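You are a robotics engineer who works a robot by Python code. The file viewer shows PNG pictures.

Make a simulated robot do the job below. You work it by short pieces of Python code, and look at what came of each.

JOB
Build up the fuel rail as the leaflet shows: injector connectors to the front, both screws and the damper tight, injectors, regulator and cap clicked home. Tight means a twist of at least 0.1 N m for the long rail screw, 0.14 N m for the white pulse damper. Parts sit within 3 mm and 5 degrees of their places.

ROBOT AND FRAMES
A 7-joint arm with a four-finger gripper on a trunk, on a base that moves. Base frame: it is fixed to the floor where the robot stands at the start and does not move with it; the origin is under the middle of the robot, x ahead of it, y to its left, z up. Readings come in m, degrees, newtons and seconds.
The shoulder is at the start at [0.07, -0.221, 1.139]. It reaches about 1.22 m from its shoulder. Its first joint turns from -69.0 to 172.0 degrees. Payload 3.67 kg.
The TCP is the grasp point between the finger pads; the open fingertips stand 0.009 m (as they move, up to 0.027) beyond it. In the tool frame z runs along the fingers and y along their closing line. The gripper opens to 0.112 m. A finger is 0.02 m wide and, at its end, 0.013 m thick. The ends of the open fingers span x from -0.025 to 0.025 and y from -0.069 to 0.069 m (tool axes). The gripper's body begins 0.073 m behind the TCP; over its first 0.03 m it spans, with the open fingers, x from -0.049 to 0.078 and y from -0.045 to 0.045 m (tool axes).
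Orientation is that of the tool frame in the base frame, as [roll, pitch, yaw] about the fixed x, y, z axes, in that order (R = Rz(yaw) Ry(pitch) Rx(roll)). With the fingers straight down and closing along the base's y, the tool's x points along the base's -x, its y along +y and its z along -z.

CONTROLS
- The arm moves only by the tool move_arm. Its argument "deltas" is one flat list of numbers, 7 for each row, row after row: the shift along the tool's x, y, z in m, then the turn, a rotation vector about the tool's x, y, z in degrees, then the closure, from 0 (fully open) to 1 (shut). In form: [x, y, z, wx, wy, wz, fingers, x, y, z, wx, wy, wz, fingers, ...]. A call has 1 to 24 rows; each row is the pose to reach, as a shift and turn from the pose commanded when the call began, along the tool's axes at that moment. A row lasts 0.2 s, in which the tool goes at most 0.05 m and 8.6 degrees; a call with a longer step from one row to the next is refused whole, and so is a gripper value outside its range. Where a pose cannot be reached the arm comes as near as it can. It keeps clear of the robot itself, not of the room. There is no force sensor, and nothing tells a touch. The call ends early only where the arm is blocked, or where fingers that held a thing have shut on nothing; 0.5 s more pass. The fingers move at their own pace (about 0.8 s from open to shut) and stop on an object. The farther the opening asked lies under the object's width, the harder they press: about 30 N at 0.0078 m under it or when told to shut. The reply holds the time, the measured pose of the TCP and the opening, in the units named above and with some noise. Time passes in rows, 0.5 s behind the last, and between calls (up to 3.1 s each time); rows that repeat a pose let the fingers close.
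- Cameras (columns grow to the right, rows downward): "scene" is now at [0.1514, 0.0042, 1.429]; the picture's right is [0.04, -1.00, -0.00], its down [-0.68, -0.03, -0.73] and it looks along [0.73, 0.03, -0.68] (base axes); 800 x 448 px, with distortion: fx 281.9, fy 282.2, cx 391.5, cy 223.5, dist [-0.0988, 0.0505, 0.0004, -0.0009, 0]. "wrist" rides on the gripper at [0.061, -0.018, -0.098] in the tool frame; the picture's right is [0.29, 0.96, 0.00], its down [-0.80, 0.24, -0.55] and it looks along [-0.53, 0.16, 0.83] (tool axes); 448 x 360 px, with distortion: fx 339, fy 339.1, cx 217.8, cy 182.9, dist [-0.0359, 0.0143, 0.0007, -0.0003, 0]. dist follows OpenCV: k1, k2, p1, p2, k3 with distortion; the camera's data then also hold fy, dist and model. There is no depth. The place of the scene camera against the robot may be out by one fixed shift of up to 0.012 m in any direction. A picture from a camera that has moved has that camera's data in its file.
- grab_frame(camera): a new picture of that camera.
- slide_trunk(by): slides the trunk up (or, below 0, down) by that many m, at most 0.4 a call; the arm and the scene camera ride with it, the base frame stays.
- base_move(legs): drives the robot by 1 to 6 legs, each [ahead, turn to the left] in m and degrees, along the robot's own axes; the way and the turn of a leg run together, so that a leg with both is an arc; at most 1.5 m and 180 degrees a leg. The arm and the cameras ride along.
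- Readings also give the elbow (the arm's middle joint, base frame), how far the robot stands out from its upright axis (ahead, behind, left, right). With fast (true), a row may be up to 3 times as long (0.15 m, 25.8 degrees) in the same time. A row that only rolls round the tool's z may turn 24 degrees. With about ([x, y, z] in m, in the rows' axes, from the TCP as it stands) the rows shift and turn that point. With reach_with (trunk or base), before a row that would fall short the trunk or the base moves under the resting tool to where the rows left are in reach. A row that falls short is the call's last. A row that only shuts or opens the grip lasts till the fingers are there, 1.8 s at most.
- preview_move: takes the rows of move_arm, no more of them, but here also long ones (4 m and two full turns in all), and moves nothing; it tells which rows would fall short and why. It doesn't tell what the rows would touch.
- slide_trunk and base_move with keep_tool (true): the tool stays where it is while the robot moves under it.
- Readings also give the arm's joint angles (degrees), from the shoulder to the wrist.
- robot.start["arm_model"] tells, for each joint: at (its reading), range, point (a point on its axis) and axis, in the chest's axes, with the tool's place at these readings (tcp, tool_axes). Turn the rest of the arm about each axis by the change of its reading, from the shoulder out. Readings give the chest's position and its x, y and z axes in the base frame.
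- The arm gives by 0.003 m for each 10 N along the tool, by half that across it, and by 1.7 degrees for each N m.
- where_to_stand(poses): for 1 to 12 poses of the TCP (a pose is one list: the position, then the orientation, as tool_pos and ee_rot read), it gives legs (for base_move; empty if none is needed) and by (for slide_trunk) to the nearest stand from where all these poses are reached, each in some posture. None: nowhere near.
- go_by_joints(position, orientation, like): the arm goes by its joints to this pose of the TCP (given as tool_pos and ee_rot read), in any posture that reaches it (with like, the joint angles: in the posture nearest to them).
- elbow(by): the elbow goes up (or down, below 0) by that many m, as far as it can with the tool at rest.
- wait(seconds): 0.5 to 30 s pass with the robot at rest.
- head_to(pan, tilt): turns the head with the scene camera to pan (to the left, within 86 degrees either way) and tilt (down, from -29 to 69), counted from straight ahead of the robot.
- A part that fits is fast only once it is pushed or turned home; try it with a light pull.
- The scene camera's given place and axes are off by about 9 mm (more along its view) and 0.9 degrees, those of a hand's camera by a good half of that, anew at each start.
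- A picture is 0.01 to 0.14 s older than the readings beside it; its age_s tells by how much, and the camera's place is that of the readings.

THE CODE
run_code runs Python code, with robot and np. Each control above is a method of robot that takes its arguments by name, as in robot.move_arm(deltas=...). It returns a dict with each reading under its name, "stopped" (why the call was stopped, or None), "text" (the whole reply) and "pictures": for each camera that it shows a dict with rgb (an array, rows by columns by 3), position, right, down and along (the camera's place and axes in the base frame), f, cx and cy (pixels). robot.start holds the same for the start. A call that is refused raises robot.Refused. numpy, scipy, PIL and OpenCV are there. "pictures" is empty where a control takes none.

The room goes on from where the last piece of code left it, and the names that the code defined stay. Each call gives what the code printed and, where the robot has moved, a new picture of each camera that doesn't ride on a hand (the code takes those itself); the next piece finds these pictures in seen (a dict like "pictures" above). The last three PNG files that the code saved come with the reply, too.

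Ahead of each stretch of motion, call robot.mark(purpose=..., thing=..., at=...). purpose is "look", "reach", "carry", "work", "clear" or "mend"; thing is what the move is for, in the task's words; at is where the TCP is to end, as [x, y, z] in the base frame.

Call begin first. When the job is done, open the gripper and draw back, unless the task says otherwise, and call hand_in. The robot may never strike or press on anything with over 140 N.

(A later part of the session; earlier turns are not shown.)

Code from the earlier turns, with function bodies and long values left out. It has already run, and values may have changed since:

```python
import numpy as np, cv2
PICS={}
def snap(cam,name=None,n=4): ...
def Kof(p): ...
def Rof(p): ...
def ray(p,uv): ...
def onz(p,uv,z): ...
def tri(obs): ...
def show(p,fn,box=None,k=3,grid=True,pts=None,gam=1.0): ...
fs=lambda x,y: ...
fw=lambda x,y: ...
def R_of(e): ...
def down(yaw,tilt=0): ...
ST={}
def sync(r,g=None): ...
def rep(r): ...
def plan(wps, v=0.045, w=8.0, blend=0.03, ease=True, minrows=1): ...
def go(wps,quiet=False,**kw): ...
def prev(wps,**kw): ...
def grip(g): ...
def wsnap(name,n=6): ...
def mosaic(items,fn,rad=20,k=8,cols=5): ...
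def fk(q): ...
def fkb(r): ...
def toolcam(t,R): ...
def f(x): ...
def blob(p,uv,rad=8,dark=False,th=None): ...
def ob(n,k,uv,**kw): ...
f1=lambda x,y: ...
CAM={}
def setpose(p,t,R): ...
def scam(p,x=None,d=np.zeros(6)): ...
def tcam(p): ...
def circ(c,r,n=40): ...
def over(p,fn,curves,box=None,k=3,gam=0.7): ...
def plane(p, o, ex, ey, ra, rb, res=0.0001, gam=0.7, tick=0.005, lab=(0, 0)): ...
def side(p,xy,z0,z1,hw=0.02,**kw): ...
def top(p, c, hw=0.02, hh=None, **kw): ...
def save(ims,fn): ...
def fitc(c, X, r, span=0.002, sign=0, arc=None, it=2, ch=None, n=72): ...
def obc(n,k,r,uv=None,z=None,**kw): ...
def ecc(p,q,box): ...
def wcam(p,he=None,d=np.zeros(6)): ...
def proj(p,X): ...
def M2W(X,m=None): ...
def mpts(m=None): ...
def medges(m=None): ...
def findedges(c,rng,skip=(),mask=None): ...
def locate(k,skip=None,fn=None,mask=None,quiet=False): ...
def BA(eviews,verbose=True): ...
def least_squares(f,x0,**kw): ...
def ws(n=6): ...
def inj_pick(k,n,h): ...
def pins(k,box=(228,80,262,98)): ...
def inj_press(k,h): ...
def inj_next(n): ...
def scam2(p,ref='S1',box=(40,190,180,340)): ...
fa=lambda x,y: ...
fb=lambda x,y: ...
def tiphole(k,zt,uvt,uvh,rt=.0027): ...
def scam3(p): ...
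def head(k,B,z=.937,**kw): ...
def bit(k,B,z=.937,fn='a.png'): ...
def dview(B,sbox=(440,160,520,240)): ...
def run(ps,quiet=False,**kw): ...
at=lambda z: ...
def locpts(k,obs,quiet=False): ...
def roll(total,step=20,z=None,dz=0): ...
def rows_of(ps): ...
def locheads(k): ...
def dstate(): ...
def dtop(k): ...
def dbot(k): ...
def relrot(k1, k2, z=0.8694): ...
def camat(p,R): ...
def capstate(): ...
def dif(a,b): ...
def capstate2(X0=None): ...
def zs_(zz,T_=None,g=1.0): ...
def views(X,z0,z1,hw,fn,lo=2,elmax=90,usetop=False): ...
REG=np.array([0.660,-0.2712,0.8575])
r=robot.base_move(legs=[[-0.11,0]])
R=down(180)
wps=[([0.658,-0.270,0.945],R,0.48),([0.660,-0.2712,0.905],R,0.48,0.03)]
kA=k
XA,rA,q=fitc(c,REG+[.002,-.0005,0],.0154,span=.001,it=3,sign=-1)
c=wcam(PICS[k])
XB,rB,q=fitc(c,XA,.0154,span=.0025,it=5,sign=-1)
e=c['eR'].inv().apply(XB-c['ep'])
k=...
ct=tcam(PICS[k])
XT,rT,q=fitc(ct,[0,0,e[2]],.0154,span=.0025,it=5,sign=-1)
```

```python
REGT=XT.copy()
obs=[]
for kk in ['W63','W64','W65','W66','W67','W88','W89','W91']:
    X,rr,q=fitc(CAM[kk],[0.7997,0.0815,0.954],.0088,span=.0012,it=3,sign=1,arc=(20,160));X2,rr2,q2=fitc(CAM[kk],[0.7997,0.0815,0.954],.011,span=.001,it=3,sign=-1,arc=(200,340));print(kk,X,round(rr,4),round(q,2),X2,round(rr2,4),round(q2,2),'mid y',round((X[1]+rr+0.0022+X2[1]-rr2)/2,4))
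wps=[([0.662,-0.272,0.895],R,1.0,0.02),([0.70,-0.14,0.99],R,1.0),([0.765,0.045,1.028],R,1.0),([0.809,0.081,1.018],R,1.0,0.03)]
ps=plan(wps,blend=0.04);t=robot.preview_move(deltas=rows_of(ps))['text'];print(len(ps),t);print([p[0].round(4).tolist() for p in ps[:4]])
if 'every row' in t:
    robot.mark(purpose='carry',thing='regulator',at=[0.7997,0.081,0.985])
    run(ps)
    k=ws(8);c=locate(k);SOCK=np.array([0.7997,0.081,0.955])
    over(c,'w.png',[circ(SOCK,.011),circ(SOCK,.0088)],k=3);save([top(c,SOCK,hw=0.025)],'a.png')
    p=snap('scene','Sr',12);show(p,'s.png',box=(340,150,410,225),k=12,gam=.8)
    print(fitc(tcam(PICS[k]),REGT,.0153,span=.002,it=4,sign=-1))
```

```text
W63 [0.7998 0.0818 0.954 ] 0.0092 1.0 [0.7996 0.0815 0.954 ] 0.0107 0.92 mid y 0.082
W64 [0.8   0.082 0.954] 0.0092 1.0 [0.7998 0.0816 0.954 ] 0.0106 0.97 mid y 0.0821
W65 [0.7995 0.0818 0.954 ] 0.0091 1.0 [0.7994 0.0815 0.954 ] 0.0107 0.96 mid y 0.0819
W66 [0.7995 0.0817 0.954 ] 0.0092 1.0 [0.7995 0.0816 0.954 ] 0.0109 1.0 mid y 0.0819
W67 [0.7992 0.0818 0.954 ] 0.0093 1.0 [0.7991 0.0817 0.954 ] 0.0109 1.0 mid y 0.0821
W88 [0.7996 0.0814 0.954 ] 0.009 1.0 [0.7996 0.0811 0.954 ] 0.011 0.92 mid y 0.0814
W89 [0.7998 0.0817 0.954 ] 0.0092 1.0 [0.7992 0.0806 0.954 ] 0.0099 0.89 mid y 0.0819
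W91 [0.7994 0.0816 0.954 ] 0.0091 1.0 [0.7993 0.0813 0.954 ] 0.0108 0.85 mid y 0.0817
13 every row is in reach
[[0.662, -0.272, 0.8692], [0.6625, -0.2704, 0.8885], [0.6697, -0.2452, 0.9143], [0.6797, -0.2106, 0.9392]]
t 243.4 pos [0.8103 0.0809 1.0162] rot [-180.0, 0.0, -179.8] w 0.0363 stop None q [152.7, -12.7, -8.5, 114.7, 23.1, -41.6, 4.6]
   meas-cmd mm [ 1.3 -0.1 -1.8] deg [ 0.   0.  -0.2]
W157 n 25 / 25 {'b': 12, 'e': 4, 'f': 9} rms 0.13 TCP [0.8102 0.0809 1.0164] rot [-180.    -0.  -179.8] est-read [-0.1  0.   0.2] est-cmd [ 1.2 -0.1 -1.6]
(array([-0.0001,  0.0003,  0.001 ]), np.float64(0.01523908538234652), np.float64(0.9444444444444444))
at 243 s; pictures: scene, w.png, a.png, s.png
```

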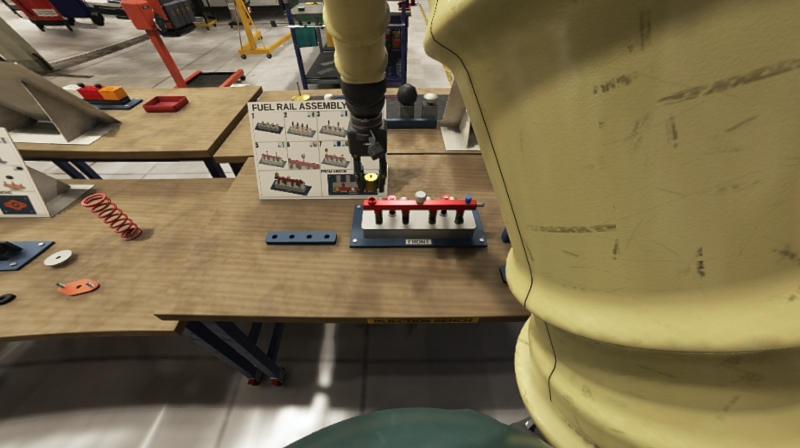

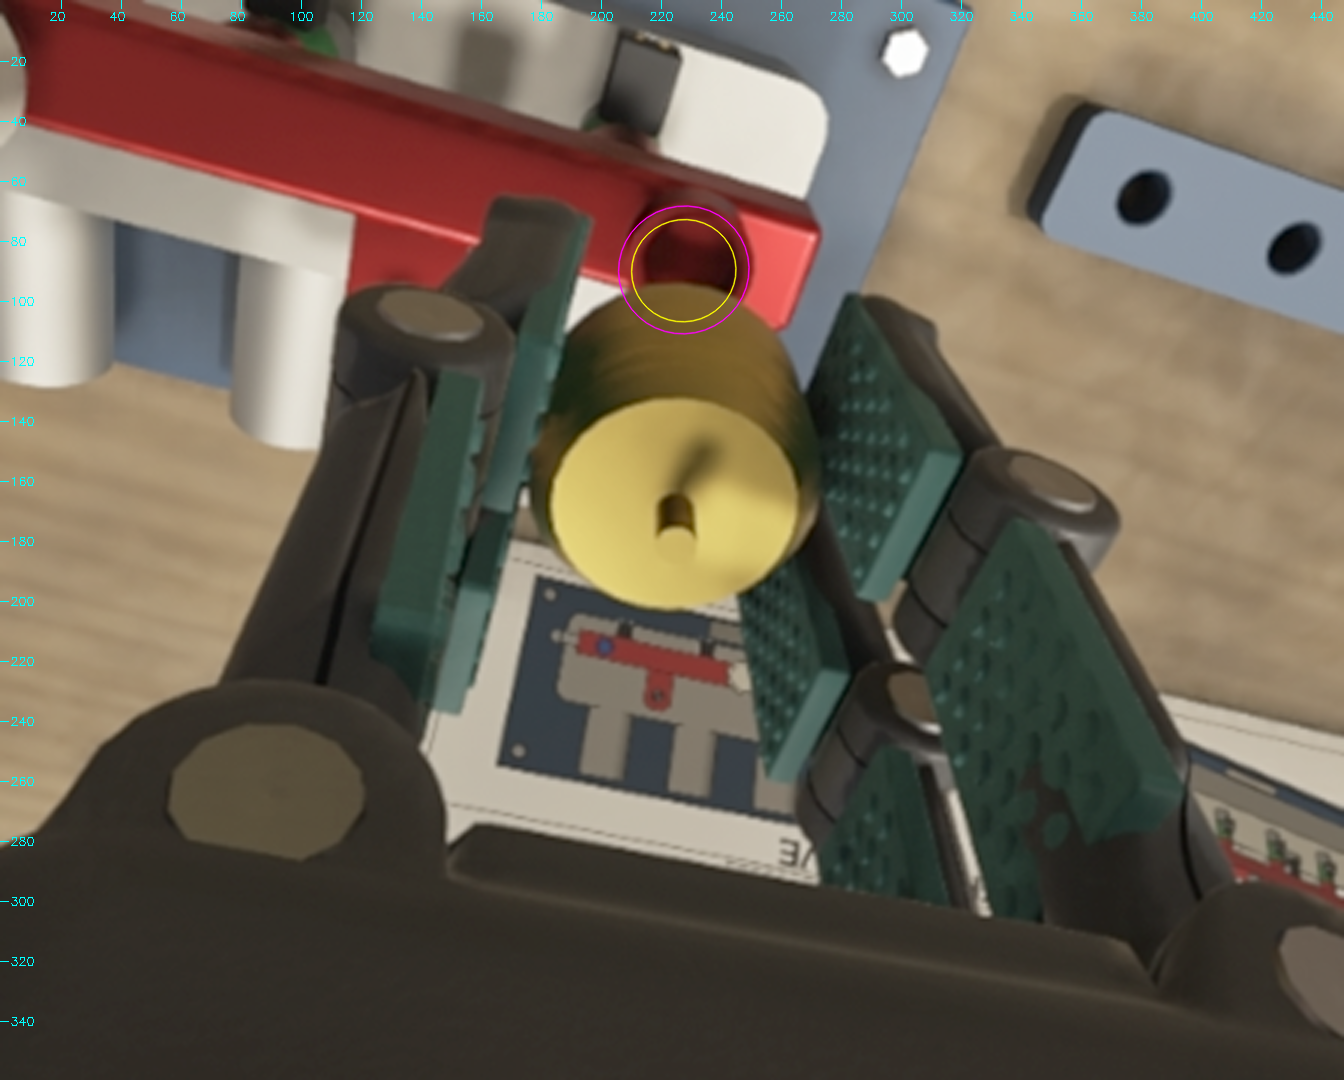

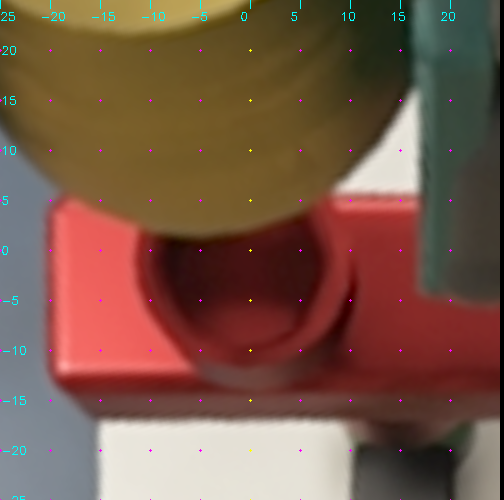

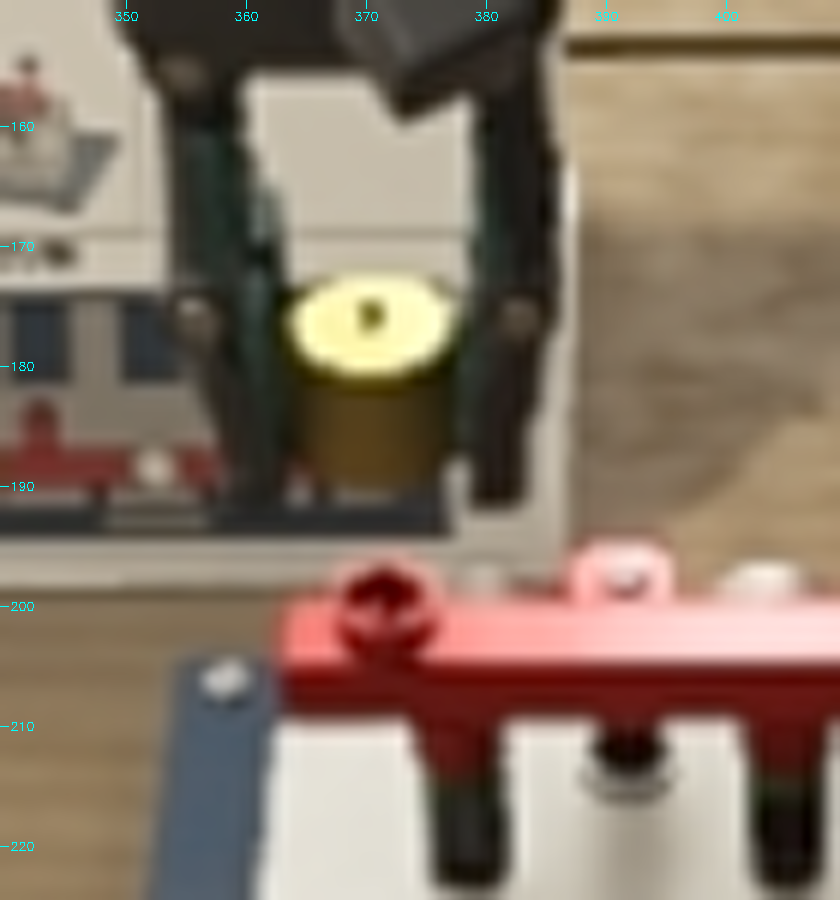

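```python
SOCK=np.array([0.7993,0.0816,0.954]);T=np.array([0.7993,0.0813,0])
ST['p']=(ST['p']+c['ep'])/2
run([(np.array([0.805,0.0812,1.013]),R,1.0),(np.r_[0.8003,T[1],1.006],R,1.0),(np.r_[T[:2],1.000],R,1.0),(np.r_[T[:2],0.9985],R,1.0)])
k=ws(8);c=locate(k);over(c,'w.png',[circ(SOCK,.011),circ(SOCK-[0,0,.011],.011)],k=3)
save([top(CAM[kk],SOCK-[0,0,.011],hw=0.035) for kk in ('W157',k)],'a.png')
p=snap('scene','Sr2',12);show(p,'s.png',box=(340,150,410,225),k=12,gam=.8)
```

```text
t 244.4 pos [0.799  0.0826 0.9982] rot [-180.0, 0.0, -179.8] w 0.0363 stop None q [152.1, -12.7, -7.5, 116.3, 23.7, -39.1, 4.5]
   meas-cmd mm [-0.3  1.3 -0.3] deg [ 0.   0.  -0.2]
W158 n 33 / 33 {'b': 12, 'e': 5, 'f': 16} rms 0.11 TCP [0.7994 0.0824 0.9987] rot [-179.96    0.06 -179.85] est-read [ 0.4 -0.2  0.5] est-cmd [0.1 1.1 0.2]
at 244 s; pictures: scene, w.png, a.png, s.png
```

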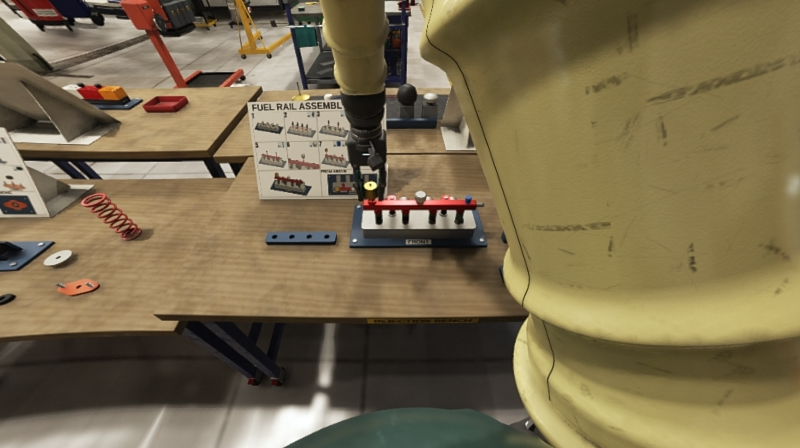

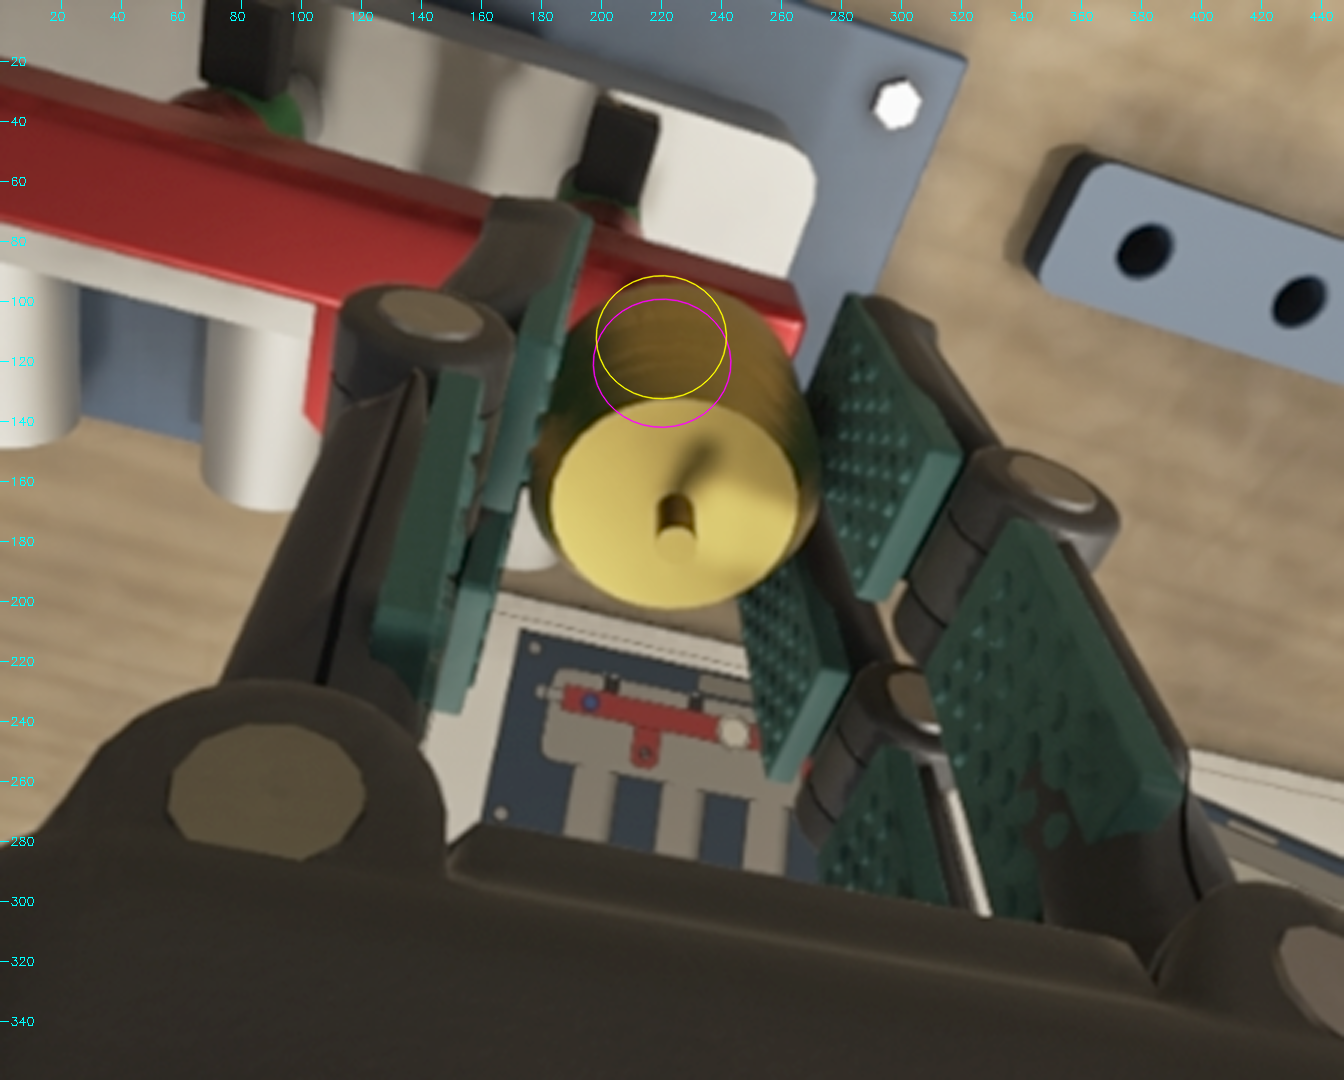

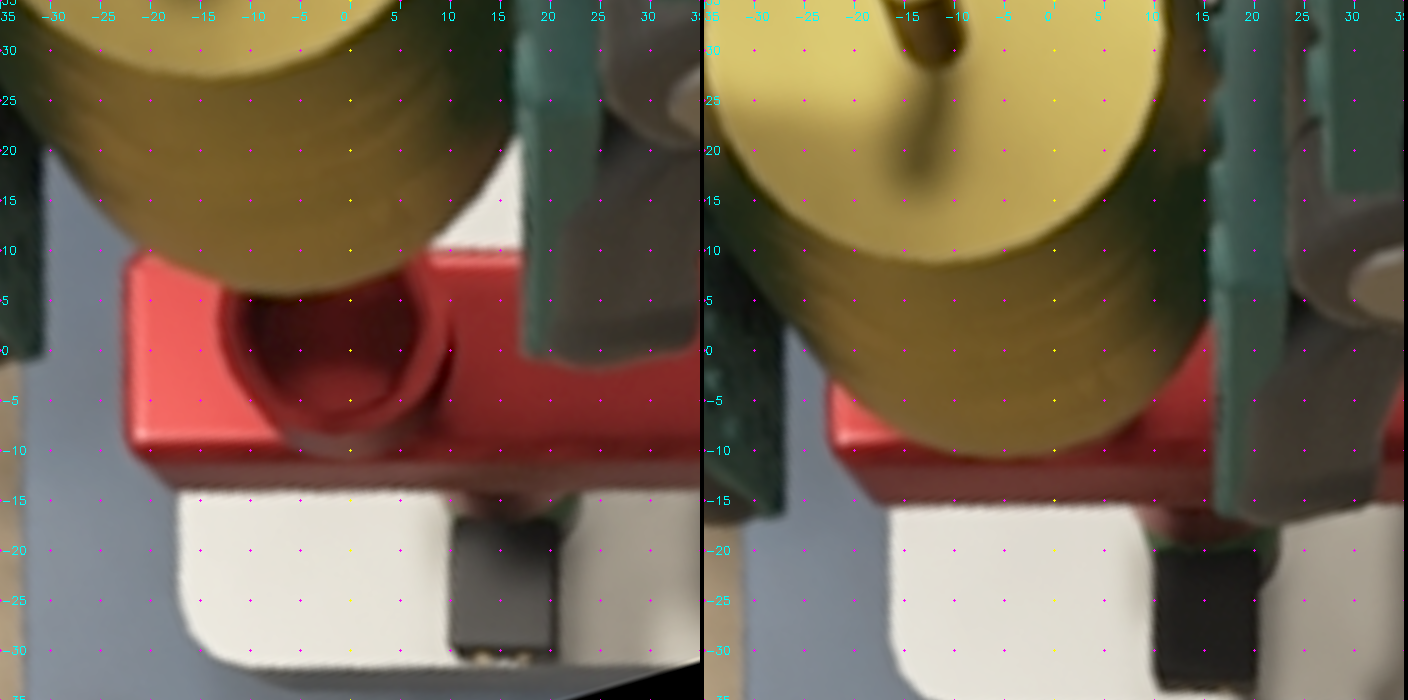

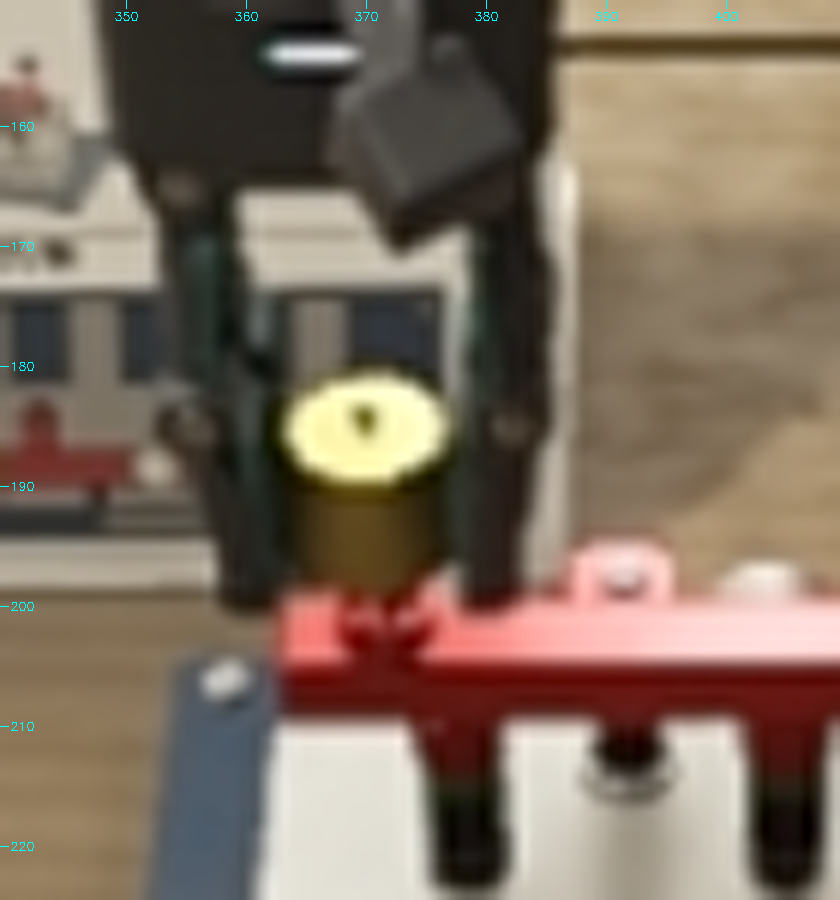

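```python
ST['p']=ST['p']+[0,0.0008,0]
robot.mark(purpose='work',thing='regulator',at=[0.7993,0.0813,0.985])
zs_((0.9965,0.993,0.9895,0.986,0.9835,0.9835))
def regstate():
    k=ws(10);c=locate(k);ct=tcam(PICS[k]);X,rr,q=fitc(ct,REGT,.0153,span=.002,it=4,sign=-1);o,d=ray(ct,proj(ct,X));Xh=o-d*o[0]/d[0]
    print('in hand',(Xh*1e3).round(2),round(rr*1e3,2),round(q,2),'top',((c['ep']+c['eR'].apply(Xh))*1e3).round(1));return k,c
k,c=regstate();show(PICS[k],'w.png',k=2)
```

```text
t 245.6 pos [0.799  0.0811 0.9842] rot [-180.0, 0.1, -179.8] w 0.0363 stop None q [150.8, -12.3, -7.2, 116.7, 24.0, -37.3, 4.3]
   meas-cmd mm [-0.3 -0.2  0.7] deg [-0.  -0.1 -0.2]
W159 n 33 / 33 {'b': 12, 'e': 5, 'f': 16} rms 0.10 TCP [0.7997 0.0816 0.9842] rot [ 179.91    0.18 -179.9 ] est-read [ 0.7  0.5 -0. ] est-cmd [0.4 0.3 0.7]
in hand [0.   0.26 0.81] 15.22 1.0 top [799.7  81.9 983.4]
at 246 s; pictures: scene, w.png
```

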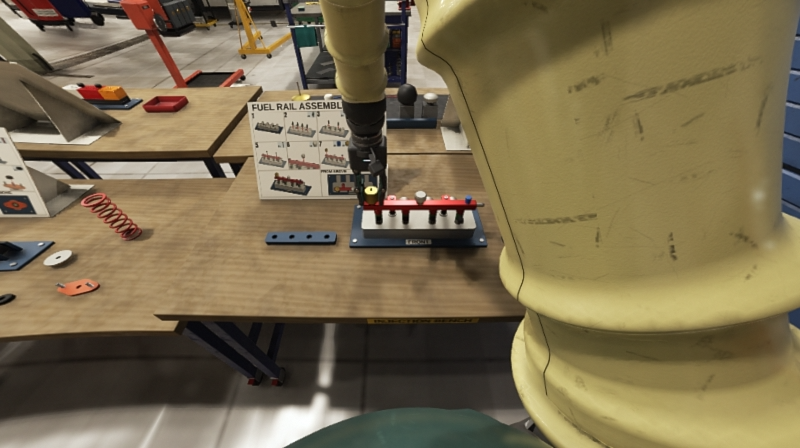

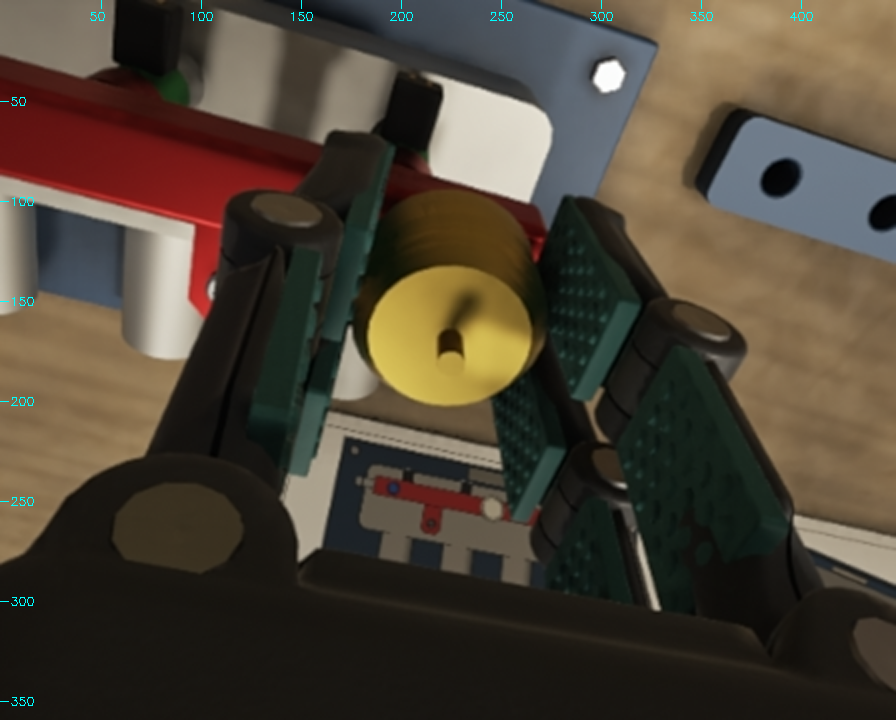

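```python
T=np.array([0.7995,0.0814,0])
zs_((0.980,0.976,0.9728,0.9728,0.9728))
kS,c=regstate();show(PICS[kS],'w.png',k=2)
```

```text
t 246.7 pos [0.7996 0.0818 0.9816] rot [179.8, 0.1, -179.8] w 0.0361 stop None q [150.5, -12.0, -7.1, 116.7, 24.0, -36.9, 4.2]
   meas-cmd mm [0.1 0.4 8.8] deg [-0.2 -0.1 -0.2]
W160 n 35 / 35 {'b': 12, 'e': 6, 'f': 17} rms 0.09 TCP [0.7993 0.0819 0.9816] rot [ 179.77    0.06 -179.92] est-read [-0.3  0.1 -0. ] est-cmd [-0.2  0.5  8.8]
in hand [-0.    0.11 -2.89] 15.56 1.0 top [799.3  82.  984.5]
at 247 s; pictures: scene, w.png
```

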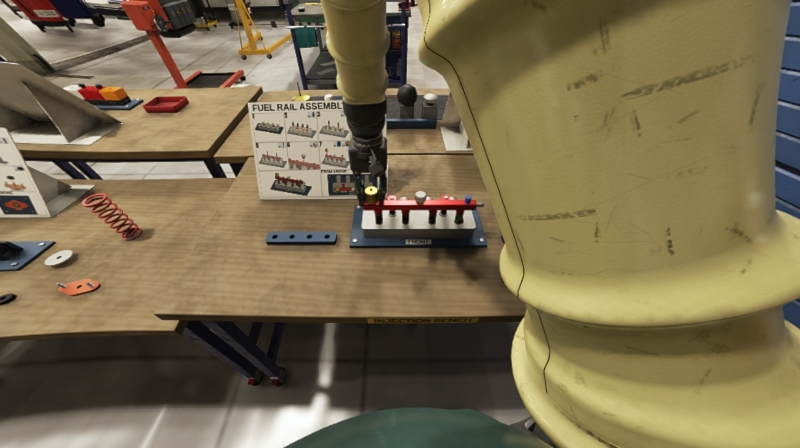

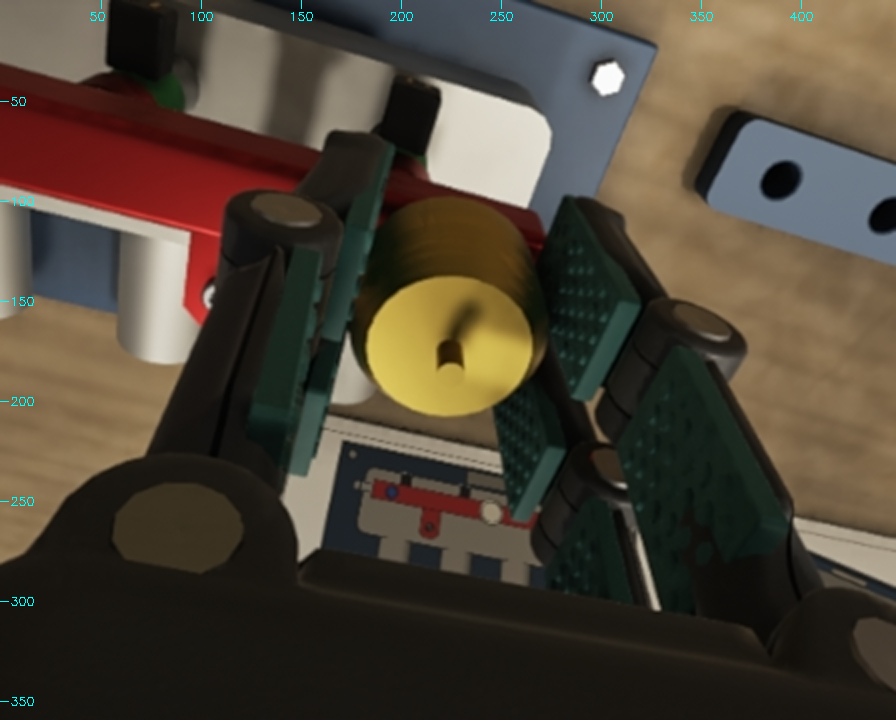

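```python
zs_((0.9765,0.979,0.980))
k1,c=regstate();z0=c['ep'][2]
zs_((z0,z0+0.0007,z0+0.0014,z0+0.0014,z0+0.0014))
k2,c=regstate()
save([cv2.resize(dif(a,b),None,fx=2,fy=2) for a,b in ((kS,k1),(k1,k2))],'a.png')
```

```text
t 247.5 pos [0.7996 0.0818 0.9816] rot [179.8, 0.1, -179.8] w 0.0361 stop None q [150.7, -12.1, -7.1, 116.8, 24.0, -36.9, 4.3]
   meas-cmd mm [0.1 0.4 1.6] deg [-0.2 -0.1 -0.2]
W161 n 34 / 34 {'b': 12, 'e': 6, 'f': 16} rms 0.10 TCP [0.7992 0.0818 0.9815] rot [ 179.79    0.05 -179.91] est-read [-0.4 -0.  -0.1] est-cmd [-0.3  0.4  1.5]
in hand [ 0.    0.12 -2.95] 15.57 1.0 top [799.2  81.9 984.5]
t 248.6 pos [0.7996 0.0818 0.9816] rot [179.8, 0.1, -179.8] w 0.0361 stop None q [150.7, -12.1, -7.1, 116.9, 24.0, -36.9, 4.3]
   meas-cmd mm [ 0.1     0.4    -1.3223] deg [-0.2 -0.1 -0.2]
W162 n 35 / 35 {'b': 12, 'e': 6, 'f': 17} rms 0.10 TCP [0.7992 0.0818 0.9815] rot [ 179.79    0.04 -179.91] est-read [-0.4 -0.  -0.1] est-cmd [-0.3  0.4 -1.4]
in hand [ 0.    0.12 -2.94] 15.57 1.0 top [799.2  81.9 984.4]
at 249 s; pictures: scene, a.png
```

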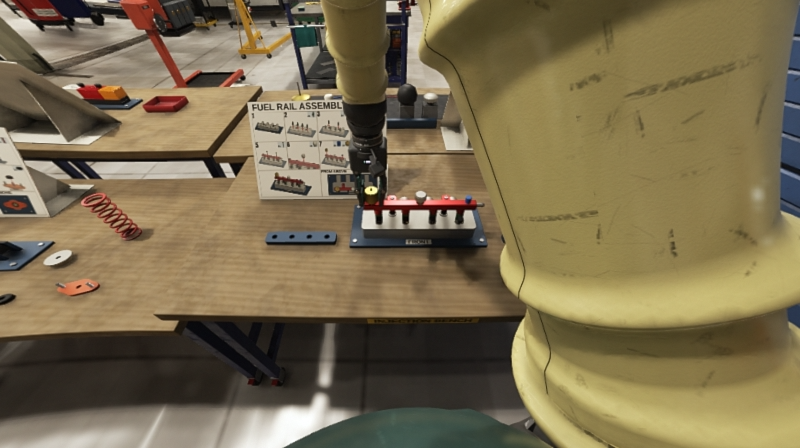

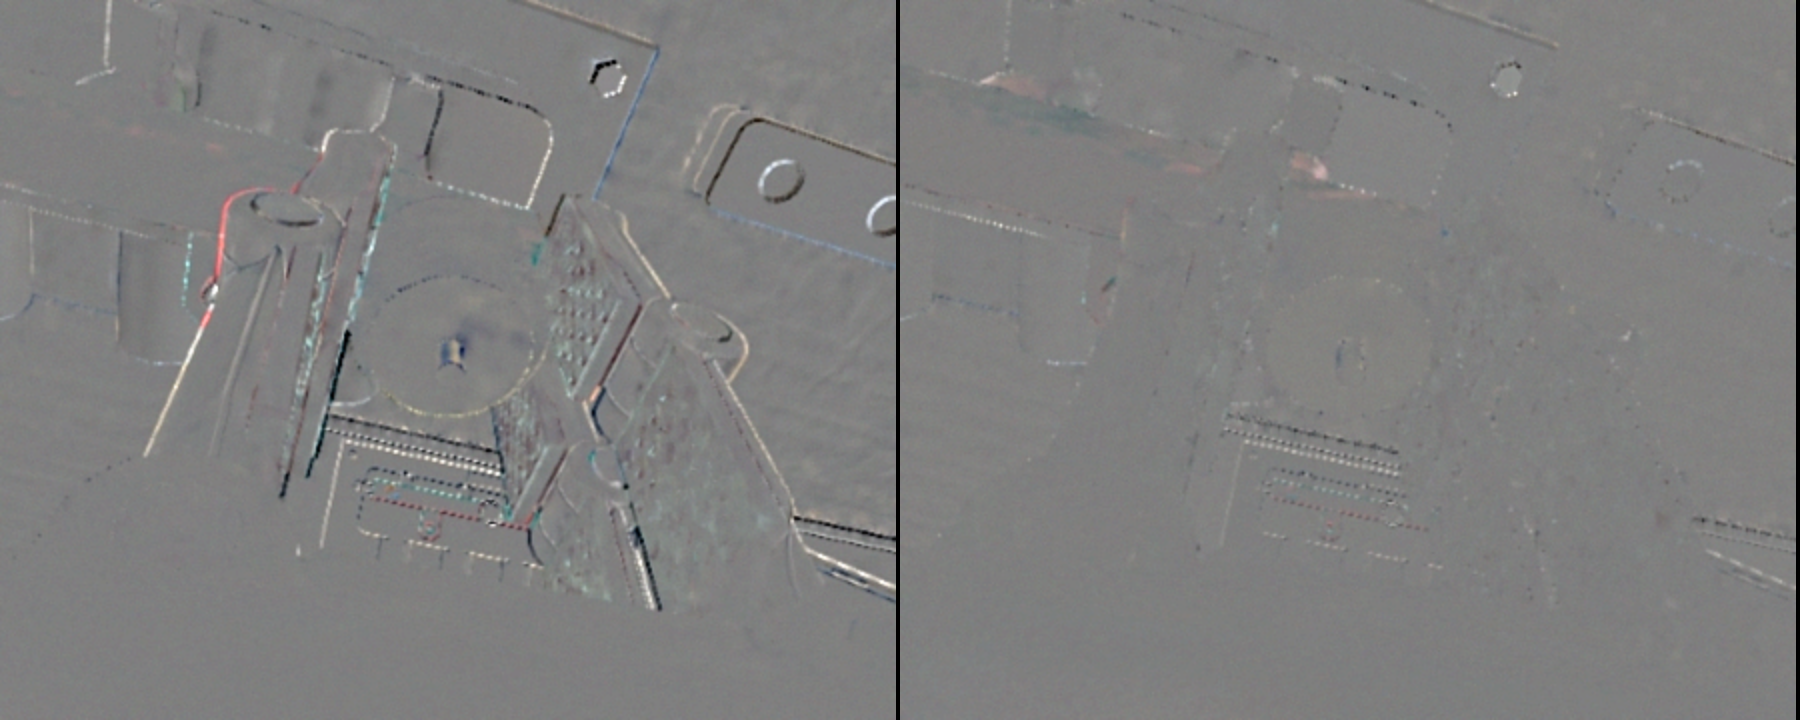

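```python
zs_((z0+0.0021,z0+0.0021,z0+0.0021))
k3,c=regstate()
if c['ep'][2]-z0<0.0003:
    robot.mark(purpose='clear',thing='regulator',at=[0.7995,0.0814,0.984])
    grip(0.52);k4,c=regstate();show(PICS[k4],'w.png',k=2)
```

```text
t 249.3 pos [0.7996 0.0818 0.9816] rot [179.8, 0.1, -179.8] w 0.0361 stop None q [150.7, -12.1, -7.1, 116.9, 24.0, -36.9, 4.3]
   meas-cmd mm [ 0.1     0.4    -2.0223] deg [-0.2 -0.1 -0.2]
W163 n 35 / 35 {'b': 12, 'e': 6, 'f': 17} rms 0.11 TCP [0.7992 0.0818 0.9815] rot [ 179.79    0.04 -179.91] est-read [-0.4 -0.  -0.1] est-cmd [-0.3  0.4 -2.1]
in hand [-0.    0.12 -2.93] 15.58 1.0 top [799.2  81.9 984.4]
t 250.0 pos [0.7997 0.0807 0.9823] rot [179.8, 0.1, -179.9] w 0.0541 stop None q [150.8, -12.0, -7.2, 116.8, 23.9, -37.1, 4.3]
   meas-cmd mm [ 0.2    -0.7    -1.3223] deg [-0.2 -0.1 -0.1]
W164 n 36 / 36 {'b': 15, 'e': 6, 'f': 15} rms 0.18 TCP [0.7994 0.0806 0.983 ] rot [ 179.83    0.09 -179.93] est-read [-0.3 -0.1  0.7] est-cmd [-0.1 -0.8 -0.7]
in hand [ 0.    1.62 -0.61] 15.28 1.0 top [799.4  82.2 983.6]
at 250 s; pictures: scene, w.png
```

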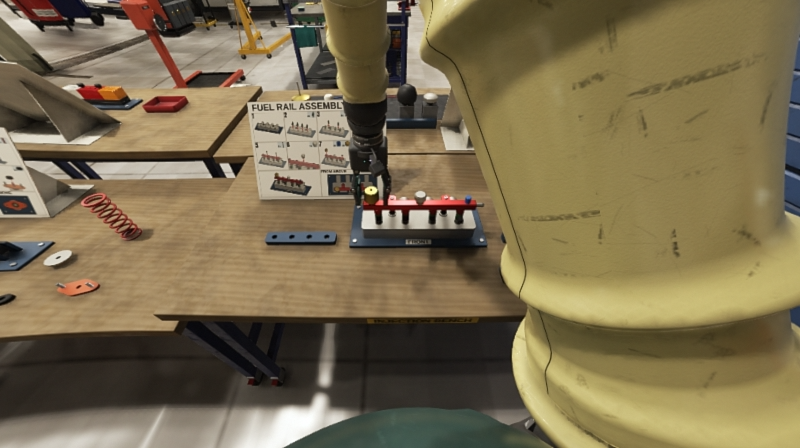

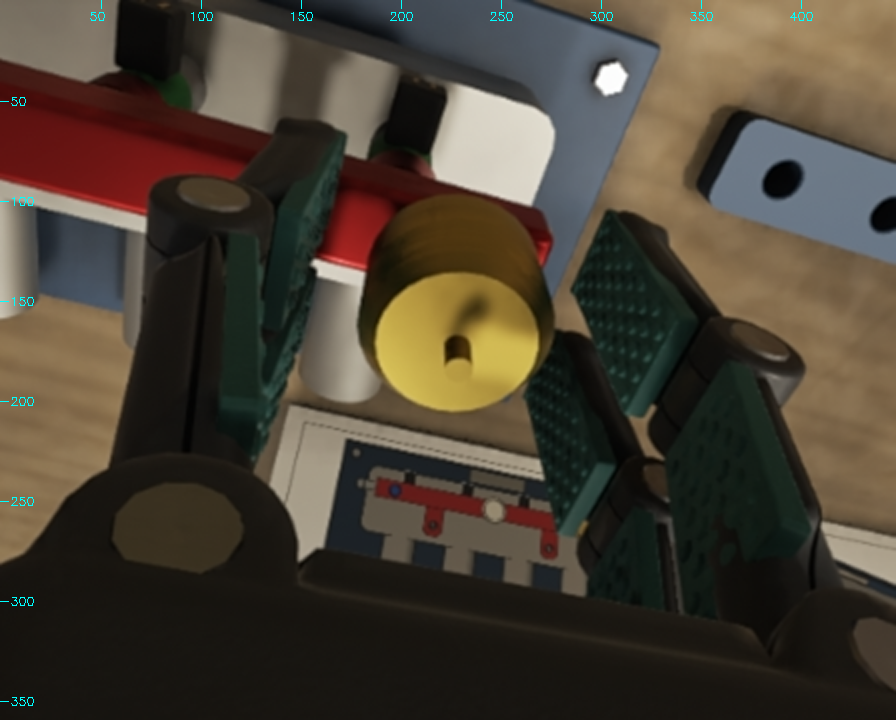

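```python
wps=[([0.7995,0.0814,1.045],R,0.45,0.03),([0.80,0.02,1.16],R,0.0)]
ps=plan(wps,blend=0.02);t=robot.preview_move(deltas=rows_of(ps))['text'];print(len(ps),t)
if 'every row' in t:
    robot.mark(purpose='clear',thing='regulator',at=[0.80,0.02,1.16])
    run(ps);k=ws(12);c=locate(k);show(PICS[k],'w.png',k=3)
    p=snap('scene','Send',16);show(p,'s.png',box=(340,170,530,290),k=8,gam=.8)
```

```text
6 every row is in reach
t 251.8 pos [0.7989 0.0185 1.1577] rot [179.9, 0.1, -179.9] w 0.1118 stop None q [165.1, -11.3, -13.8, 113.8, 17.4, -55.1, 3.3]
   meas-cmd mm [-1.1 -1.5 -2.3] deg [-0.1 -0.1 -0.1]
W165 n 75 / 78 {'b': 50, 'e': 5, 'f': 20} rms 0.12 TCP [0.7989 0.0189 1.1581] rot [ 179.87    0.1  -179.92] est-read [0.  0.4 0.4] est-cmd [-1.1 -1.1 -1.9]
at 252 s; pictures: scene, w.png, s.png
```

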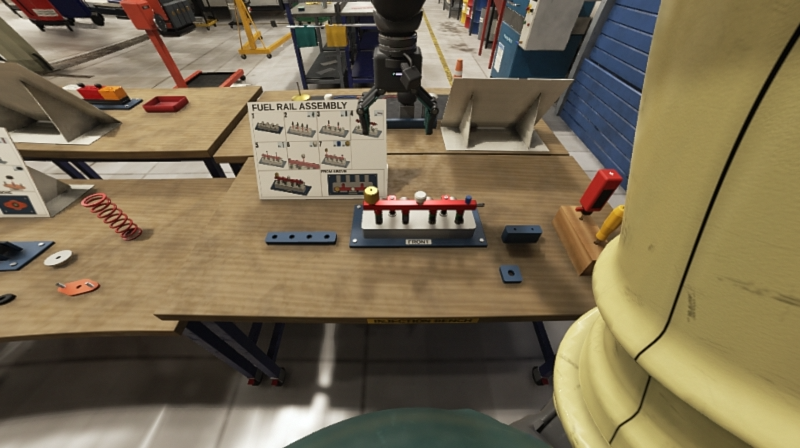

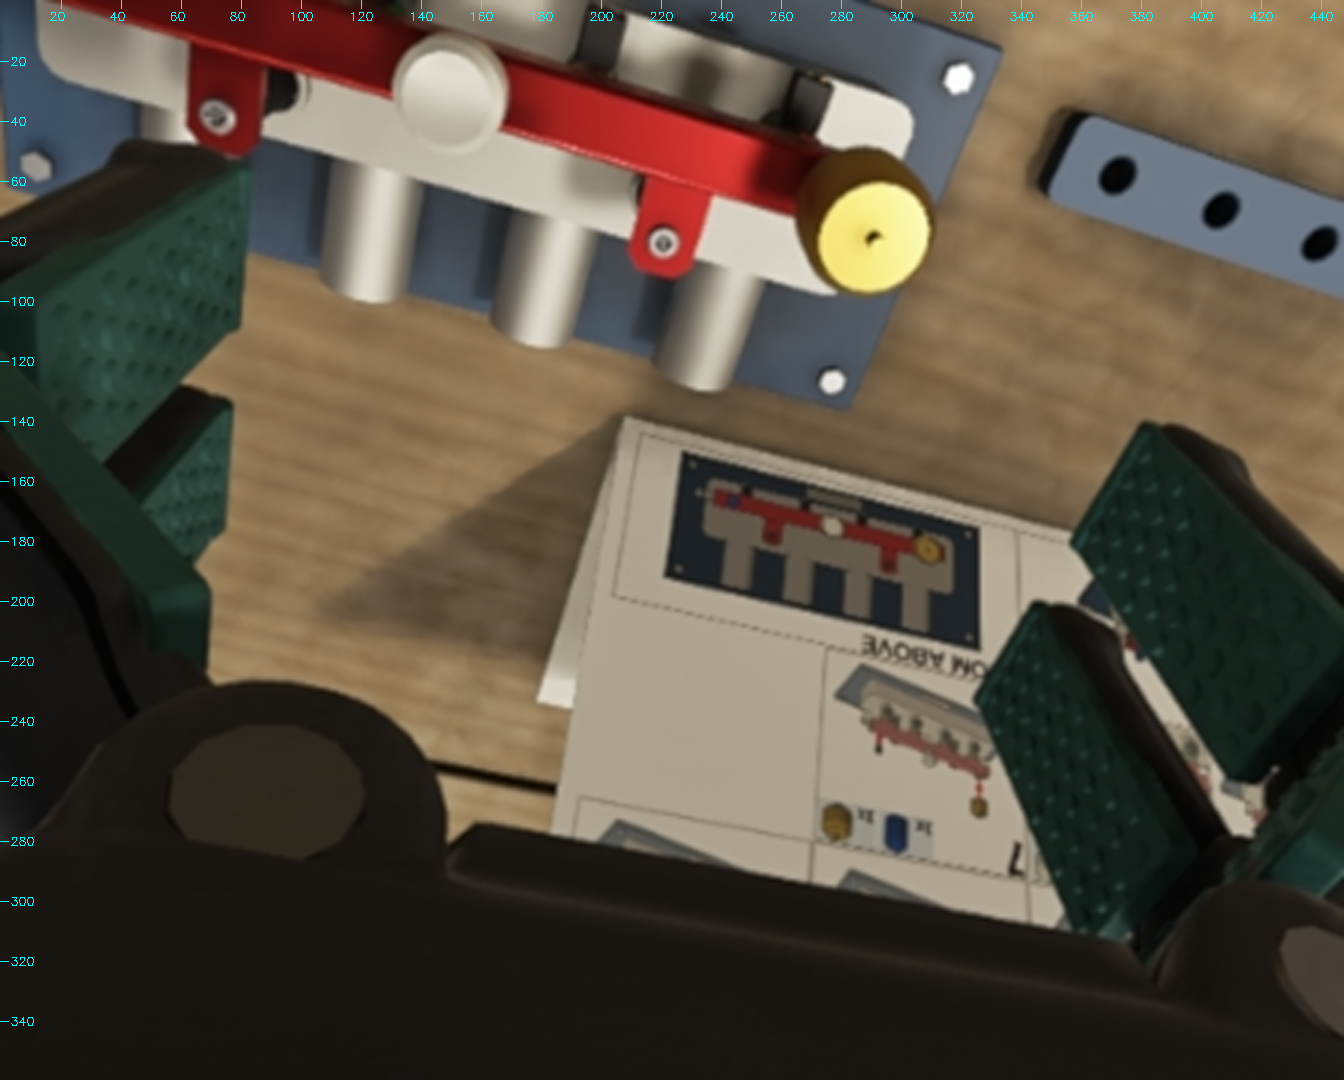

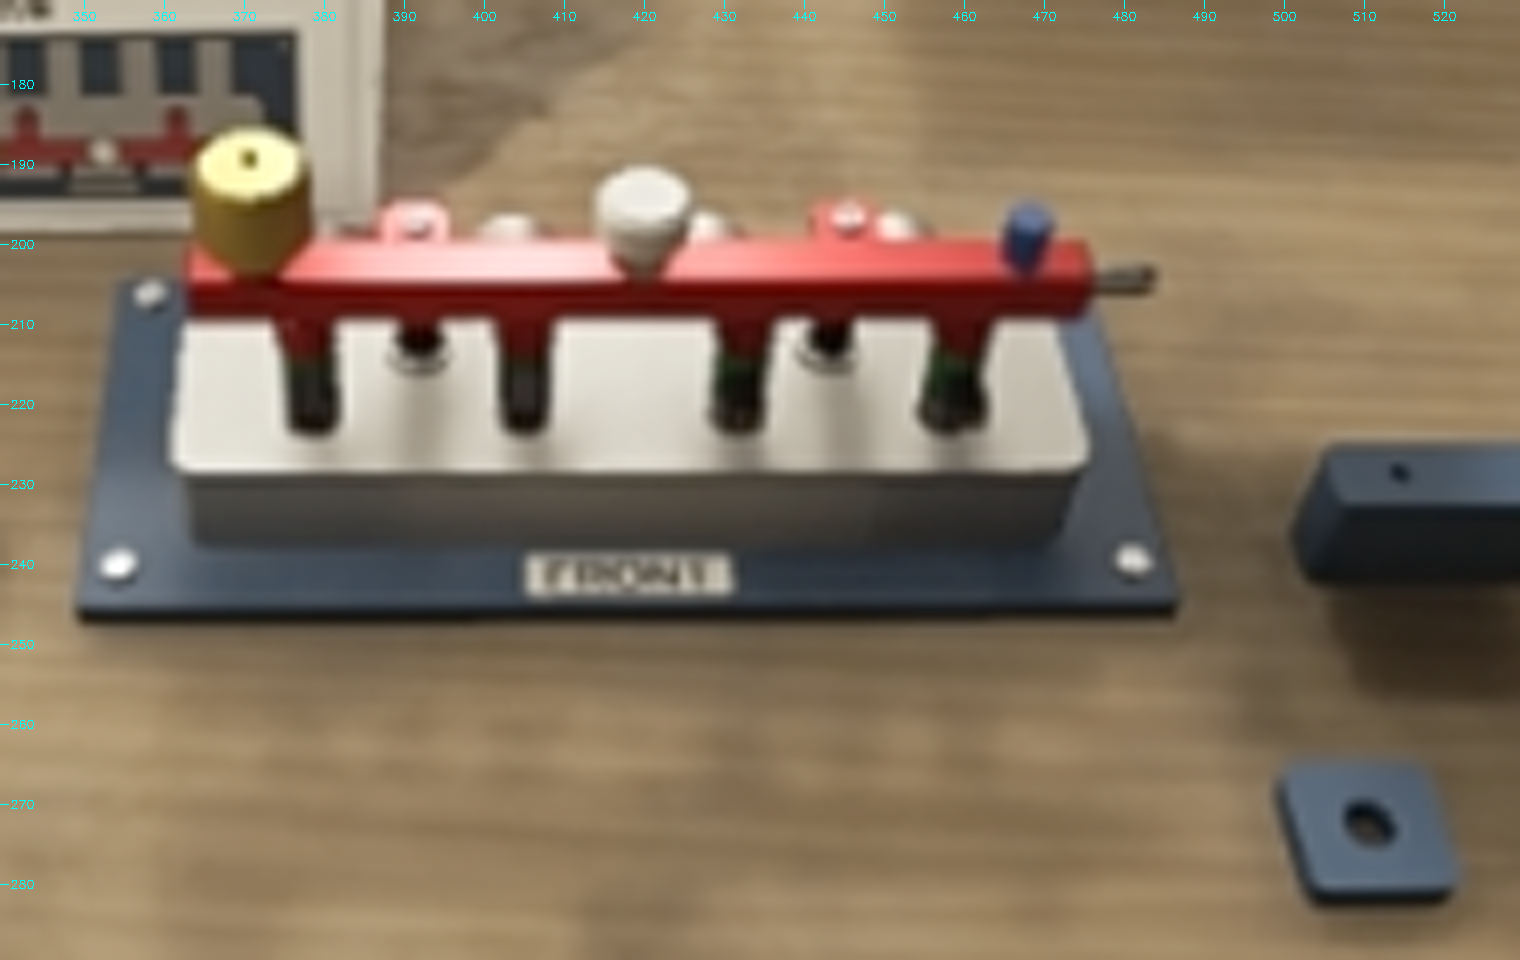

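```python
for kk in ('W143','W153'):
    print(kk,fitc(CAM[kk],[0.8005,-0.162,0.960],.0061,span=.0012,it=4,sign=-1,ch=[-.5,0,1],arc=(50,240)))
c=CAM['W165']
print('reg',fitc(c,[0.7995,0.0816,0.9837],.0152,span=.002,it=4,sign=-1))
print('damper',fitc(c,[0.8002,-0.0403,0.966],.015,span=.002,it=4))
p=PICS['Send'];show(p,'s.png',box=(480,140,660,300),k=6,gam=.8)
save([top(CAM[kk],np.array([0.8003,-0.1622,0.943]),hw=0.022) for kk in ('W127','W143','W153')],'a.png')
```

```text
W143 (array([ 0.8007, -0.1618,  0.96  ]), np.float64(0.006070600774806769), np.float64(0.9166666666666666))
W153 (array([ 0.8009, -0.1617,  0.96  ]), np.float64(0.006092817166819228), np.float64(0.8472222222222222))
reg (array([0.7995, 0.0817, 0.9837]), np.float64(0.01519505610482195), np.float64(1.0))
damper (array([ 0.8004, -0.0404,  0.966 ]), np.float64(0.015073425499699918), np.float64(0.7361111111111112))
at 252 s; pictures: s.png, a.png
```

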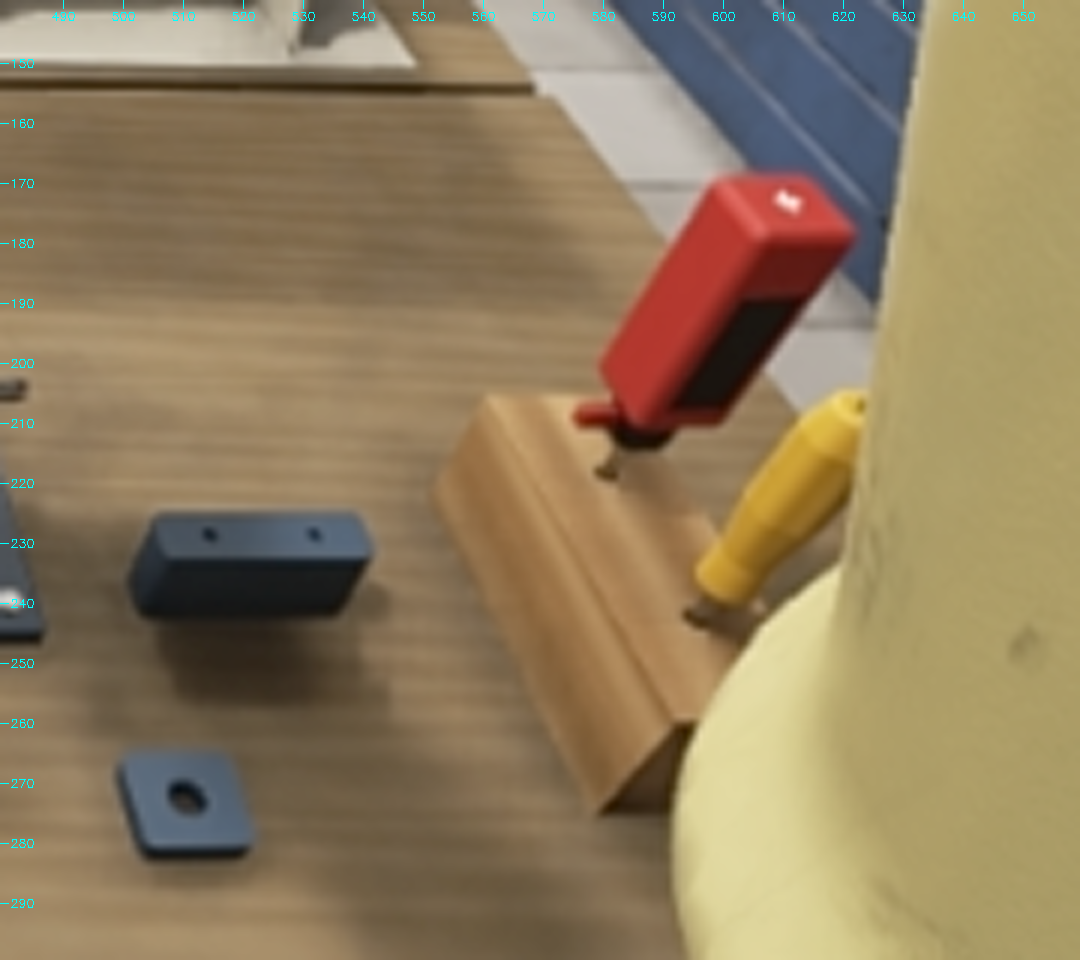

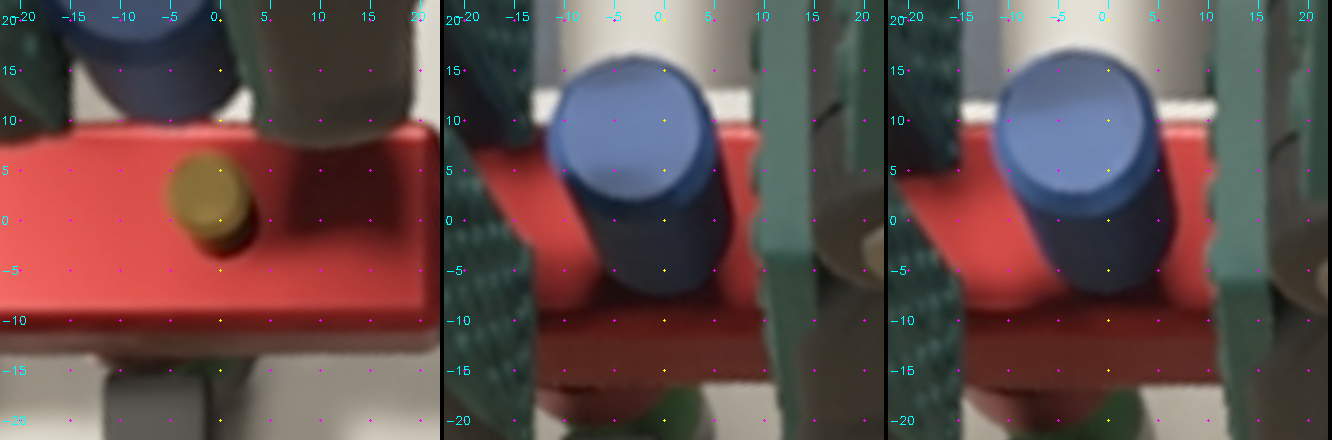

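Request:
hand_in()

```text
Handed in.
```

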